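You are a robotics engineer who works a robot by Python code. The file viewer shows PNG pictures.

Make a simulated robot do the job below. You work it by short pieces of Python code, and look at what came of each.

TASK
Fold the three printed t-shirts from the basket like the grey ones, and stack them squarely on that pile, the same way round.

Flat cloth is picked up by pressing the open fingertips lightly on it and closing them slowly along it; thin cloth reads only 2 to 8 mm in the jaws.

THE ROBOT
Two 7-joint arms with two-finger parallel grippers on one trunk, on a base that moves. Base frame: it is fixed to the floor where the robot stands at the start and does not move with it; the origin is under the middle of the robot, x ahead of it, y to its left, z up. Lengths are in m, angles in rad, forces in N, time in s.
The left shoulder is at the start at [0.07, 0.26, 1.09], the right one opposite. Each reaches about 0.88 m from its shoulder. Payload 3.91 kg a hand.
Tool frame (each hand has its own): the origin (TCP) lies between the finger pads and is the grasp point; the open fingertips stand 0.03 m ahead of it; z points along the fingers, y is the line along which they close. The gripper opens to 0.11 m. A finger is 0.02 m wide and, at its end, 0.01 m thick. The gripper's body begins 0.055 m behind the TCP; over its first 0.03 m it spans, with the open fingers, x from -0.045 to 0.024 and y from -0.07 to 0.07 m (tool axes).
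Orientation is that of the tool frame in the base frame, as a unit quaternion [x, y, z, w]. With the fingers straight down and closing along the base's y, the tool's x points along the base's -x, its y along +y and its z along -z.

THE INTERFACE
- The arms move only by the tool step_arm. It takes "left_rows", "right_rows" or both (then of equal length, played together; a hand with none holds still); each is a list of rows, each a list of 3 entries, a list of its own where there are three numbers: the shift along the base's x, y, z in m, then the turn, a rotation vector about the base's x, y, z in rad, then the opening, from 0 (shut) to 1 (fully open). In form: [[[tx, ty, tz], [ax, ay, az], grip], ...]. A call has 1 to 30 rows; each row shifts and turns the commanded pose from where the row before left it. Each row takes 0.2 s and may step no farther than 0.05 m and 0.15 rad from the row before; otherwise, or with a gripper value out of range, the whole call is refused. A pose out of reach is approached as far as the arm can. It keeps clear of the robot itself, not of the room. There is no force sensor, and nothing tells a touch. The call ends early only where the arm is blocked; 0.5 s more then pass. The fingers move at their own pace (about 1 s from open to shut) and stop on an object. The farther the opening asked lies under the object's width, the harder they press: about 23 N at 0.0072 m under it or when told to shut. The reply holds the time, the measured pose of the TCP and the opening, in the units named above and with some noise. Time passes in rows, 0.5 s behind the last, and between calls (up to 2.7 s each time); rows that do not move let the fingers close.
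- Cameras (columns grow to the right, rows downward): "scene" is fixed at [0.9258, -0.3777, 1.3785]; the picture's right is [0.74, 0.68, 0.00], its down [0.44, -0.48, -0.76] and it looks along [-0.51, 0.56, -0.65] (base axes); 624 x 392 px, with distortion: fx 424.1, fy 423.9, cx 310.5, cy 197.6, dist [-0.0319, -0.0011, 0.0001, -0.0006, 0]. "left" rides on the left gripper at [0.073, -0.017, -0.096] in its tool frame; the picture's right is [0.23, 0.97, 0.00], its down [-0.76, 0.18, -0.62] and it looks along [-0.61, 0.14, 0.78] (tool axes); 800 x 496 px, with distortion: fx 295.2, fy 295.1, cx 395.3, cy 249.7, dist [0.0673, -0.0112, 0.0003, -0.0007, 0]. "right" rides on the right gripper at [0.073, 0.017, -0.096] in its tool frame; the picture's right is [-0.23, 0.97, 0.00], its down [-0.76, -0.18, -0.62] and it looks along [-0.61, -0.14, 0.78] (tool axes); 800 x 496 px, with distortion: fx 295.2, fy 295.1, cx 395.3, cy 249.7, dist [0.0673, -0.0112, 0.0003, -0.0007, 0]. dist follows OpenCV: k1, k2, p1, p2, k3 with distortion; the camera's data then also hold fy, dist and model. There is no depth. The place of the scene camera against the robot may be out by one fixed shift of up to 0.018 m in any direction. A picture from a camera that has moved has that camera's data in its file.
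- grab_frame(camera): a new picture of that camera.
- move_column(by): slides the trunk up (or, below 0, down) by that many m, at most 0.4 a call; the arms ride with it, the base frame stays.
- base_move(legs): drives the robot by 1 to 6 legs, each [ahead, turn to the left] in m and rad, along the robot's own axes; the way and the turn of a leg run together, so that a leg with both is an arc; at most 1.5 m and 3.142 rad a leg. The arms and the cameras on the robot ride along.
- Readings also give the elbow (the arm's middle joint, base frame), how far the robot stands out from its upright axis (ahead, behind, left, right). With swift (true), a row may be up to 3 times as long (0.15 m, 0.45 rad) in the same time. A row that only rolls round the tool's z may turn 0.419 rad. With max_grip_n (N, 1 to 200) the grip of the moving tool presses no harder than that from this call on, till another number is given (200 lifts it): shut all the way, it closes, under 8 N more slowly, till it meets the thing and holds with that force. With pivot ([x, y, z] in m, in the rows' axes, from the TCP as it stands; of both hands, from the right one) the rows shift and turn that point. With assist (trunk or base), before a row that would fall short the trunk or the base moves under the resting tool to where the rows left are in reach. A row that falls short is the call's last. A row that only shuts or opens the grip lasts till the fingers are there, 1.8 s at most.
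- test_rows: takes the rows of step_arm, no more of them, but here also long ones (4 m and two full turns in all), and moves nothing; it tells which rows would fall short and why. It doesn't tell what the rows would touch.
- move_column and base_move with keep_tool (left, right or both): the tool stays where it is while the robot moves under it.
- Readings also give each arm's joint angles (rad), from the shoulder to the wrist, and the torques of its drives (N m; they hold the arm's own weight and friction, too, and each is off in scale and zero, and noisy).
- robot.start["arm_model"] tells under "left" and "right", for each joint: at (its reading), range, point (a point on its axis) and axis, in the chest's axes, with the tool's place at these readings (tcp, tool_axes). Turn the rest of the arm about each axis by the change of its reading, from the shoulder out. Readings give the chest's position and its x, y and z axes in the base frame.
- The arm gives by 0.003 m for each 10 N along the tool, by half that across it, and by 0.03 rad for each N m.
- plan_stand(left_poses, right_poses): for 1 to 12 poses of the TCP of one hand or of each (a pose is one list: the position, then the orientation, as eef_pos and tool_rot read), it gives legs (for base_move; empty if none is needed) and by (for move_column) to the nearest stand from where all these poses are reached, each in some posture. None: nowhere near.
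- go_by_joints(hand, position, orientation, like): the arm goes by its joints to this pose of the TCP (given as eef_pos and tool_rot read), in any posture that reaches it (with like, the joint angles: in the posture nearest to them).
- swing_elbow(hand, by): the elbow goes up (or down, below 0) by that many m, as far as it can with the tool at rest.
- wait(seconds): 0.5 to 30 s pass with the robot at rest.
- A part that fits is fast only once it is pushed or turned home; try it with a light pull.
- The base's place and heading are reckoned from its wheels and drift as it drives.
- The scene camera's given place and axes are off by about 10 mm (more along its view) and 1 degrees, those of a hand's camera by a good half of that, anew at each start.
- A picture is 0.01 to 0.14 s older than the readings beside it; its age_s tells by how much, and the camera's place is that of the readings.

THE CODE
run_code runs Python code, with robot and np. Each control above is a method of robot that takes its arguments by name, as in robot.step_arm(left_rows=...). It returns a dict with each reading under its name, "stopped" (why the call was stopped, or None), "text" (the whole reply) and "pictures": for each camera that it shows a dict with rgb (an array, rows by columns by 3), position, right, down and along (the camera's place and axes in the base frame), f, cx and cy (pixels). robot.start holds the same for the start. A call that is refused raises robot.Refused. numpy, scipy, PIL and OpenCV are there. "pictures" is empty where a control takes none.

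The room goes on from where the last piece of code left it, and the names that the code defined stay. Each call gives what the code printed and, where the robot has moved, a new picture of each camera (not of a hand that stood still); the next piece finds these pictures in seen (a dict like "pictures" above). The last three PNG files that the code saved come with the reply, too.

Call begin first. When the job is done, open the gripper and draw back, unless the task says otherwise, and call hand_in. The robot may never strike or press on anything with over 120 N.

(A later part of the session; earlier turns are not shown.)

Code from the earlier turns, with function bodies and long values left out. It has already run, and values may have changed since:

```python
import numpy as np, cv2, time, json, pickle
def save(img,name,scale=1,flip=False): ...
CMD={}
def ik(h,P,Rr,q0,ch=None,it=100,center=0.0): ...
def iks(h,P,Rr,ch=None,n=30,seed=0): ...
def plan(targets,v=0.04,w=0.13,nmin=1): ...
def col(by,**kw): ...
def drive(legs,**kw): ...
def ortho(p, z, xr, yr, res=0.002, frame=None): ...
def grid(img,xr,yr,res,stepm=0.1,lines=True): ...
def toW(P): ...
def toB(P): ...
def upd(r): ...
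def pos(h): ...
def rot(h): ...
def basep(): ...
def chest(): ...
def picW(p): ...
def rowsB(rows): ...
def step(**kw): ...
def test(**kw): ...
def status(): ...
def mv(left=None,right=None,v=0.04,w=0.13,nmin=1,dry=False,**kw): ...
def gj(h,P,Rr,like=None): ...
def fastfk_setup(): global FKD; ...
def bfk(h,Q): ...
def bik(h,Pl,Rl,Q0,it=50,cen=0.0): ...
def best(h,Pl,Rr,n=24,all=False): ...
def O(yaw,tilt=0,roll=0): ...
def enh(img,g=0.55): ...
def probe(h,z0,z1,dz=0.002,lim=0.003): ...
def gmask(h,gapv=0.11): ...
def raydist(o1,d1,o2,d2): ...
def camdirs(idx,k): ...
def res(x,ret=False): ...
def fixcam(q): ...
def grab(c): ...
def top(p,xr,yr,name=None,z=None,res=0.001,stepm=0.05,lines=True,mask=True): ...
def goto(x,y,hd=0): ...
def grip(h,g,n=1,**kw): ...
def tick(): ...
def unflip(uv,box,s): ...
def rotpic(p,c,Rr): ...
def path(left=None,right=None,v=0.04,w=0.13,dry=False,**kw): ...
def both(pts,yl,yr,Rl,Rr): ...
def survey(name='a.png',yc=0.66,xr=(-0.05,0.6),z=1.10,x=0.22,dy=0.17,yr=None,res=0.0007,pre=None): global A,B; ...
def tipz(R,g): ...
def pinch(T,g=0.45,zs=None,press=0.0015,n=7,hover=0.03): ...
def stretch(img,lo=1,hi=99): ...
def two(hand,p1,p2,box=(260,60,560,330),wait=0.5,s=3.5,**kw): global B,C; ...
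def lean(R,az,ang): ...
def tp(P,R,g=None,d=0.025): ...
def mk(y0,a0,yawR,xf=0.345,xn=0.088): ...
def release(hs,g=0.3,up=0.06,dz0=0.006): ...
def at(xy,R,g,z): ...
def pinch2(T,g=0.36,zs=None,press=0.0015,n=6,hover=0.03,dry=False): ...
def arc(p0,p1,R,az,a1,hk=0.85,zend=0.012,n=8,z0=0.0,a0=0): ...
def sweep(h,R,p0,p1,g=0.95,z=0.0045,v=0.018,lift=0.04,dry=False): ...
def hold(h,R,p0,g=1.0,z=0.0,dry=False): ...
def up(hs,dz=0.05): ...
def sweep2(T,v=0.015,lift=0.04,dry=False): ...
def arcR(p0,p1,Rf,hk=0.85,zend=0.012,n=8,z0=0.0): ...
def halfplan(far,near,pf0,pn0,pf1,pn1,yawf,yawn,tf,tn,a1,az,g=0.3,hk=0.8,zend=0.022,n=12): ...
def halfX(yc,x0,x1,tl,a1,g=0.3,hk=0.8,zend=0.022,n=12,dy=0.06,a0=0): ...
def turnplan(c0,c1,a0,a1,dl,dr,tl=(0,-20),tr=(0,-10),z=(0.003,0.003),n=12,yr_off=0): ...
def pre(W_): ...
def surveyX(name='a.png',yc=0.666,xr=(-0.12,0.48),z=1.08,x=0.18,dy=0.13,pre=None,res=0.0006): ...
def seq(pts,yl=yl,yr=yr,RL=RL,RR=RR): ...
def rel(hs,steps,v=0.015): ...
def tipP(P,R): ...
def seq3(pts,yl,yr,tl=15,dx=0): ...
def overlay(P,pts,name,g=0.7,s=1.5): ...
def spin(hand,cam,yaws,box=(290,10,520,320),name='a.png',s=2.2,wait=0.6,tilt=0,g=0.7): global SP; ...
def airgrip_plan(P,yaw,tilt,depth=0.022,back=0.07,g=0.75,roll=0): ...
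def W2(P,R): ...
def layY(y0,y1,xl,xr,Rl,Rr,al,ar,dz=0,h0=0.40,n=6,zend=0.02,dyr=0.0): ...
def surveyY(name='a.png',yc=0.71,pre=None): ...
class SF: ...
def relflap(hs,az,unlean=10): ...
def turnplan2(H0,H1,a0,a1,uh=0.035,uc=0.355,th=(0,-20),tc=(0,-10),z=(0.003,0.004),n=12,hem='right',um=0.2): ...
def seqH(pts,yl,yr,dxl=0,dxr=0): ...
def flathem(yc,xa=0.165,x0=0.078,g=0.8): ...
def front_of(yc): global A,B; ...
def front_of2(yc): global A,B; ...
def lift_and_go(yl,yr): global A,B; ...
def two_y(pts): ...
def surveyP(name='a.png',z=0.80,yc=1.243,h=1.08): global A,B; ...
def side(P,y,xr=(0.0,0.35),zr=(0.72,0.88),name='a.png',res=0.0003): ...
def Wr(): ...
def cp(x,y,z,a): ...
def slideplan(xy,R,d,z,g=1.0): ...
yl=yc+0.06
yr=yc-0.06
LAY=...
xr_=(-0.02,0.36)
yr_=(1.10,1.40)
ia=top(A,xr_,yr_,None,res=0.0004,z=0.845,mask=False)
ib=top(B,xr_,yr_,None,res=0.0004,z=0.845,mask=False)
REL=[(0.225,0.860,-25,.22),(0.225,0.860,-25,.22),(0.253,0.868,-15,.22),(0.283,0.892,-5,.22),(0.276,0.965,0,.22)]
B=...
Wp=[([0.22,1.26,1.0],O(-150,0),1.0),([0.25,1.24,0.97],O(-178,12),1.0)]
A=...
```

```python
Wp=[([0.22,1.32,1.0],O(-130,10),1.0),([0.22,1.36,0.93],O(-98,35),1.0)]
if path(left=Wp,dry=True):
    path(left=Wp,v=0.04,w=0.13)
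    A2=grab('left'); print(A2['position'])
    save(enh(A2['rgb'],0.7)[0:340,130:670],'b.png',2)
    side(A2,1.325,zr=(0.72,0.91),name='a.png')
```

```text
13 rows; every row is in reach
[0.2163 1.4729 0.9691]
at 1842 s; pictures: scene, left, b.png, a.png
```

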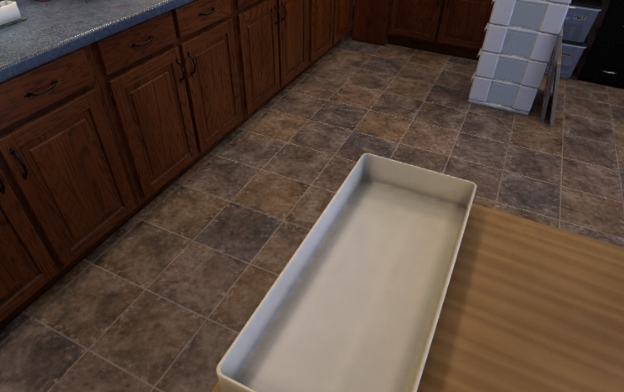

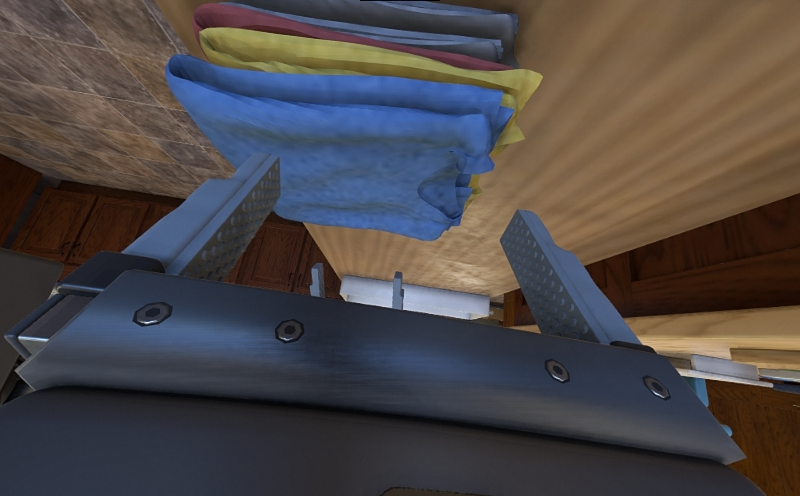

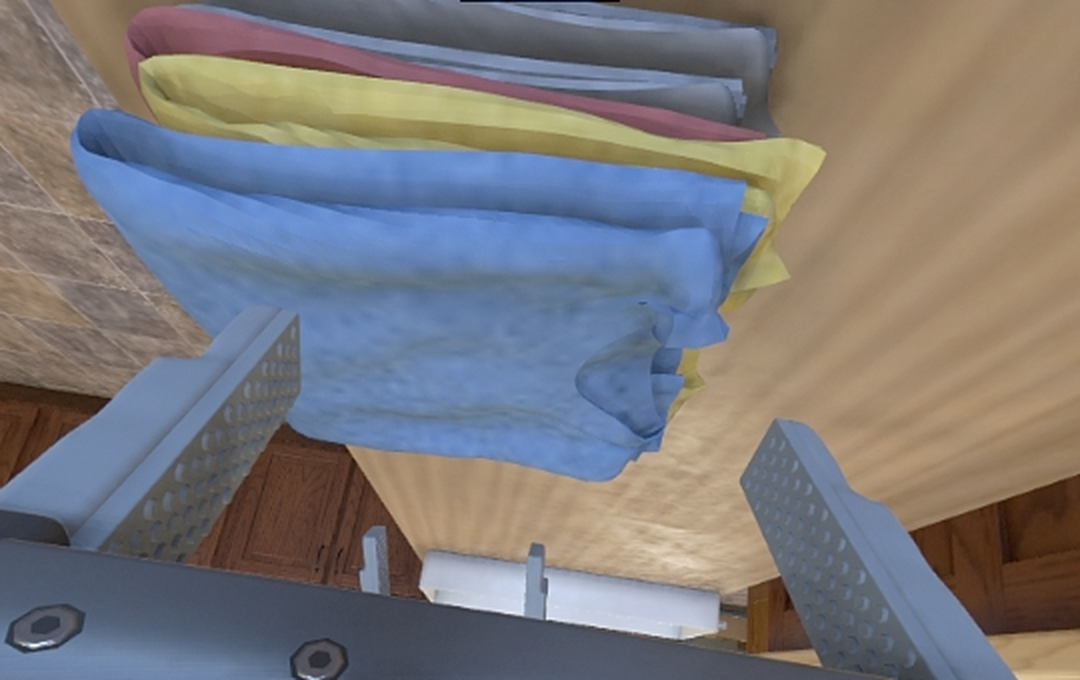

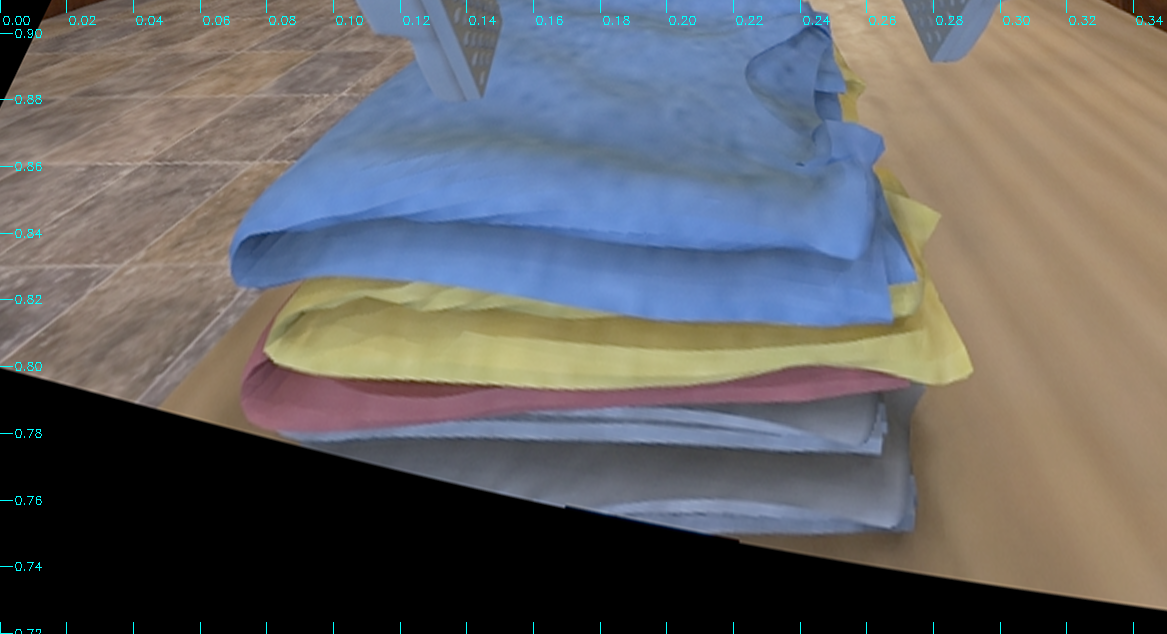

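```python
Lw=[([0.19,1.37,1.04],O(-100,15),1.0),([0.15,1.38,1.13],O(-100,-8),1.0)]
Rw=[([0.16,1.04,1.04],O(100,15),1.0),([0.15,1.10,1.13],O(100,-8),1.0)]
if path(left=Lw,right=Rw,dry=True): path(left=Lw,right=Rw,v=0.04,w=0.13)
drive([[-0.22,0]]); CMD.clear()
upd(robot.wait(seconds=5.0))
A=grab('left');B=grab('right')
save(np.hstack([enh(A['rgb'],0.7),enh(B['rgb'],0.7)]),'b.png')
top([A,B],(-0.02,0.38),(1.05,1.45),'a.png',res=0.0004,z=0.85); status()
```

```text
8 rows; every row is in reach
left [-0.07    1.3854  1.1281] z [ 0.03  0.14 -0.99] y [ 0.99 -0.17  0.  ] gap 0.1103 q [ 2.55  0.19 -2.12  1.74 -1.29  0.84  1.19] elb [-0.25  1.54  1.41]
right [-0.0716  1.1068  1.1298] z [ 0.03 -0.14 -0.99] y [-0.99 -0.17 -0.  ] gap 0.1099 q [ 2.56  0.11 -2.15  1.68 -1.23  0.88  1.18] elb [-0.26  0.96  1.41]
base [-0.5504  1.2414 -0.9845] chest z 1.1066 t 1851.8 stopped None
at 1852 s; pictures: scene, right, left, b.png, a.png
```

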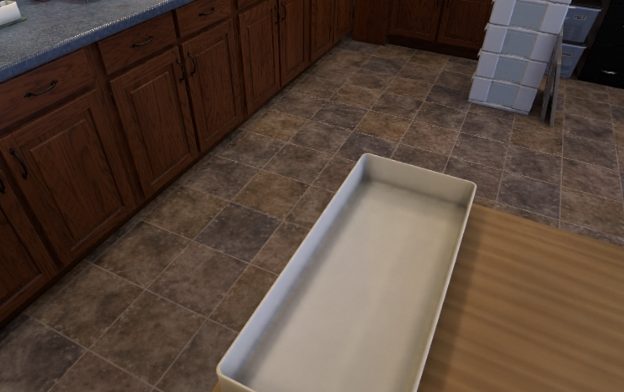

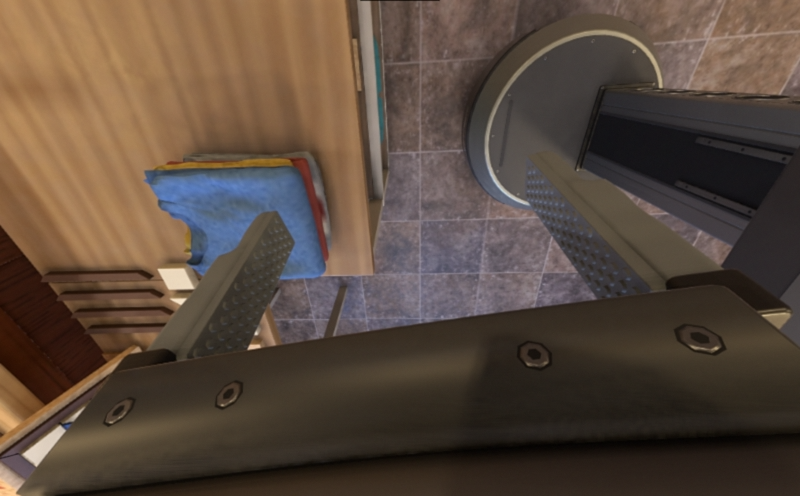

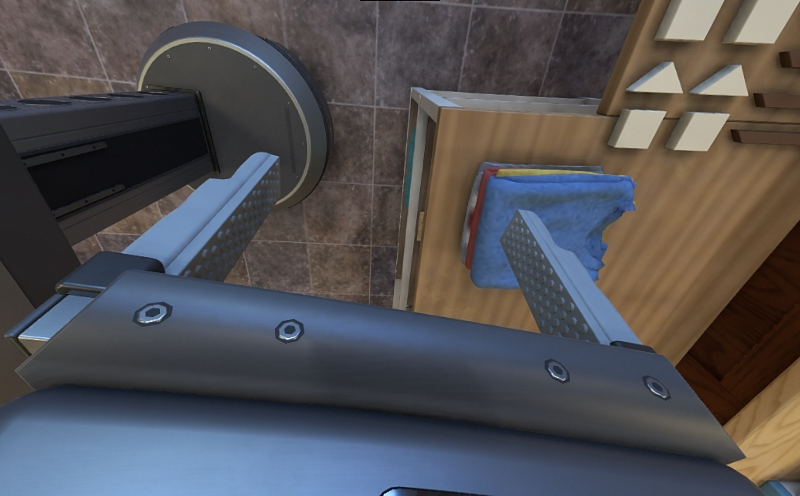

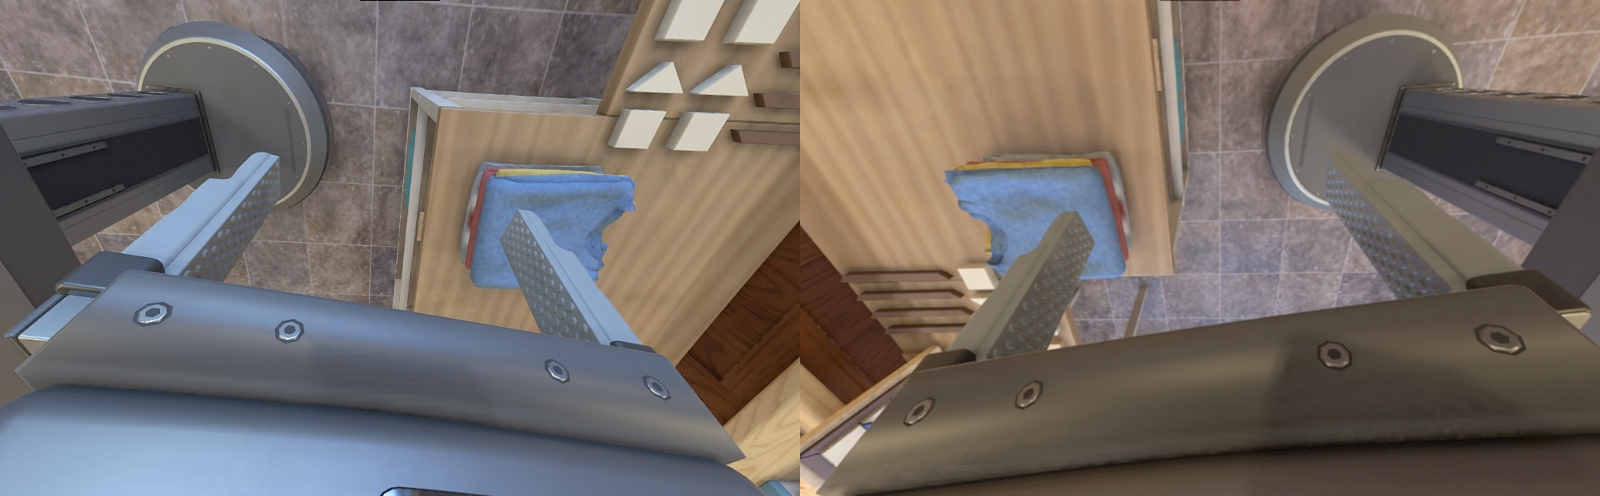

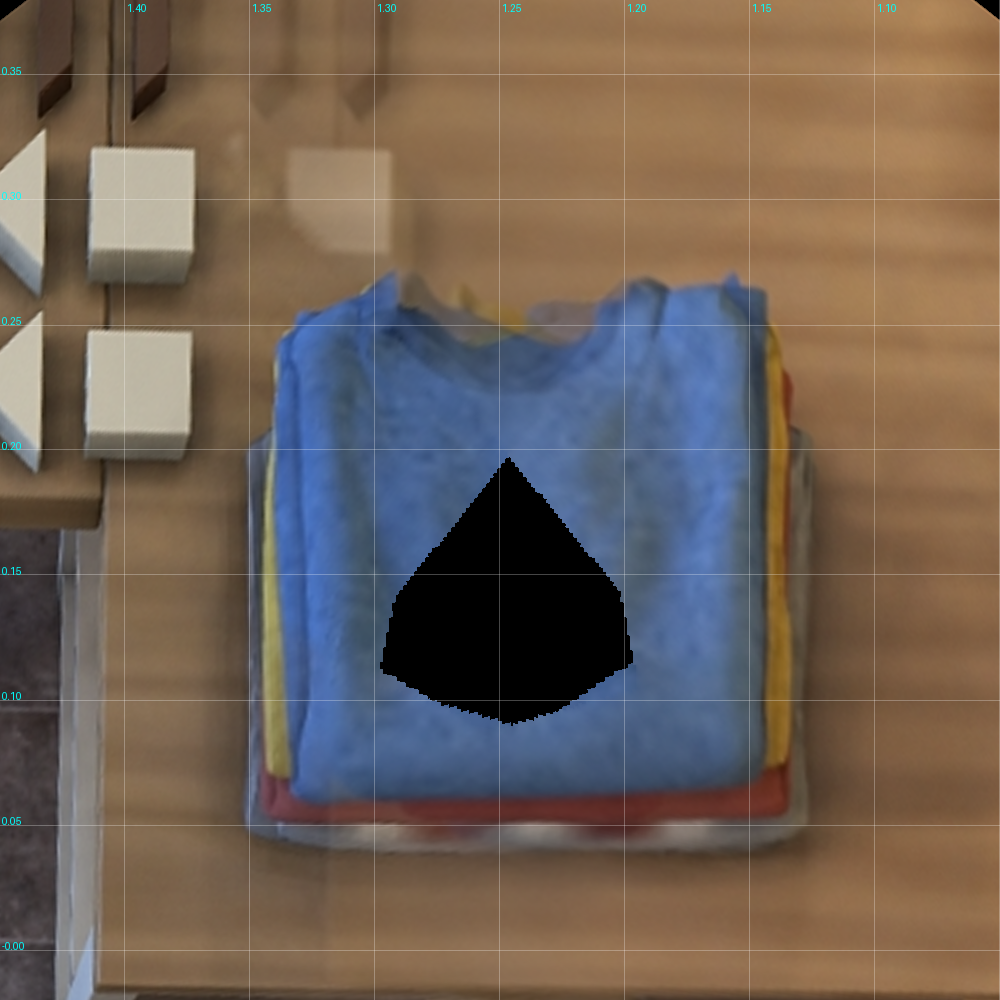

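Request:
hand_in()

```text
Handed in.
```

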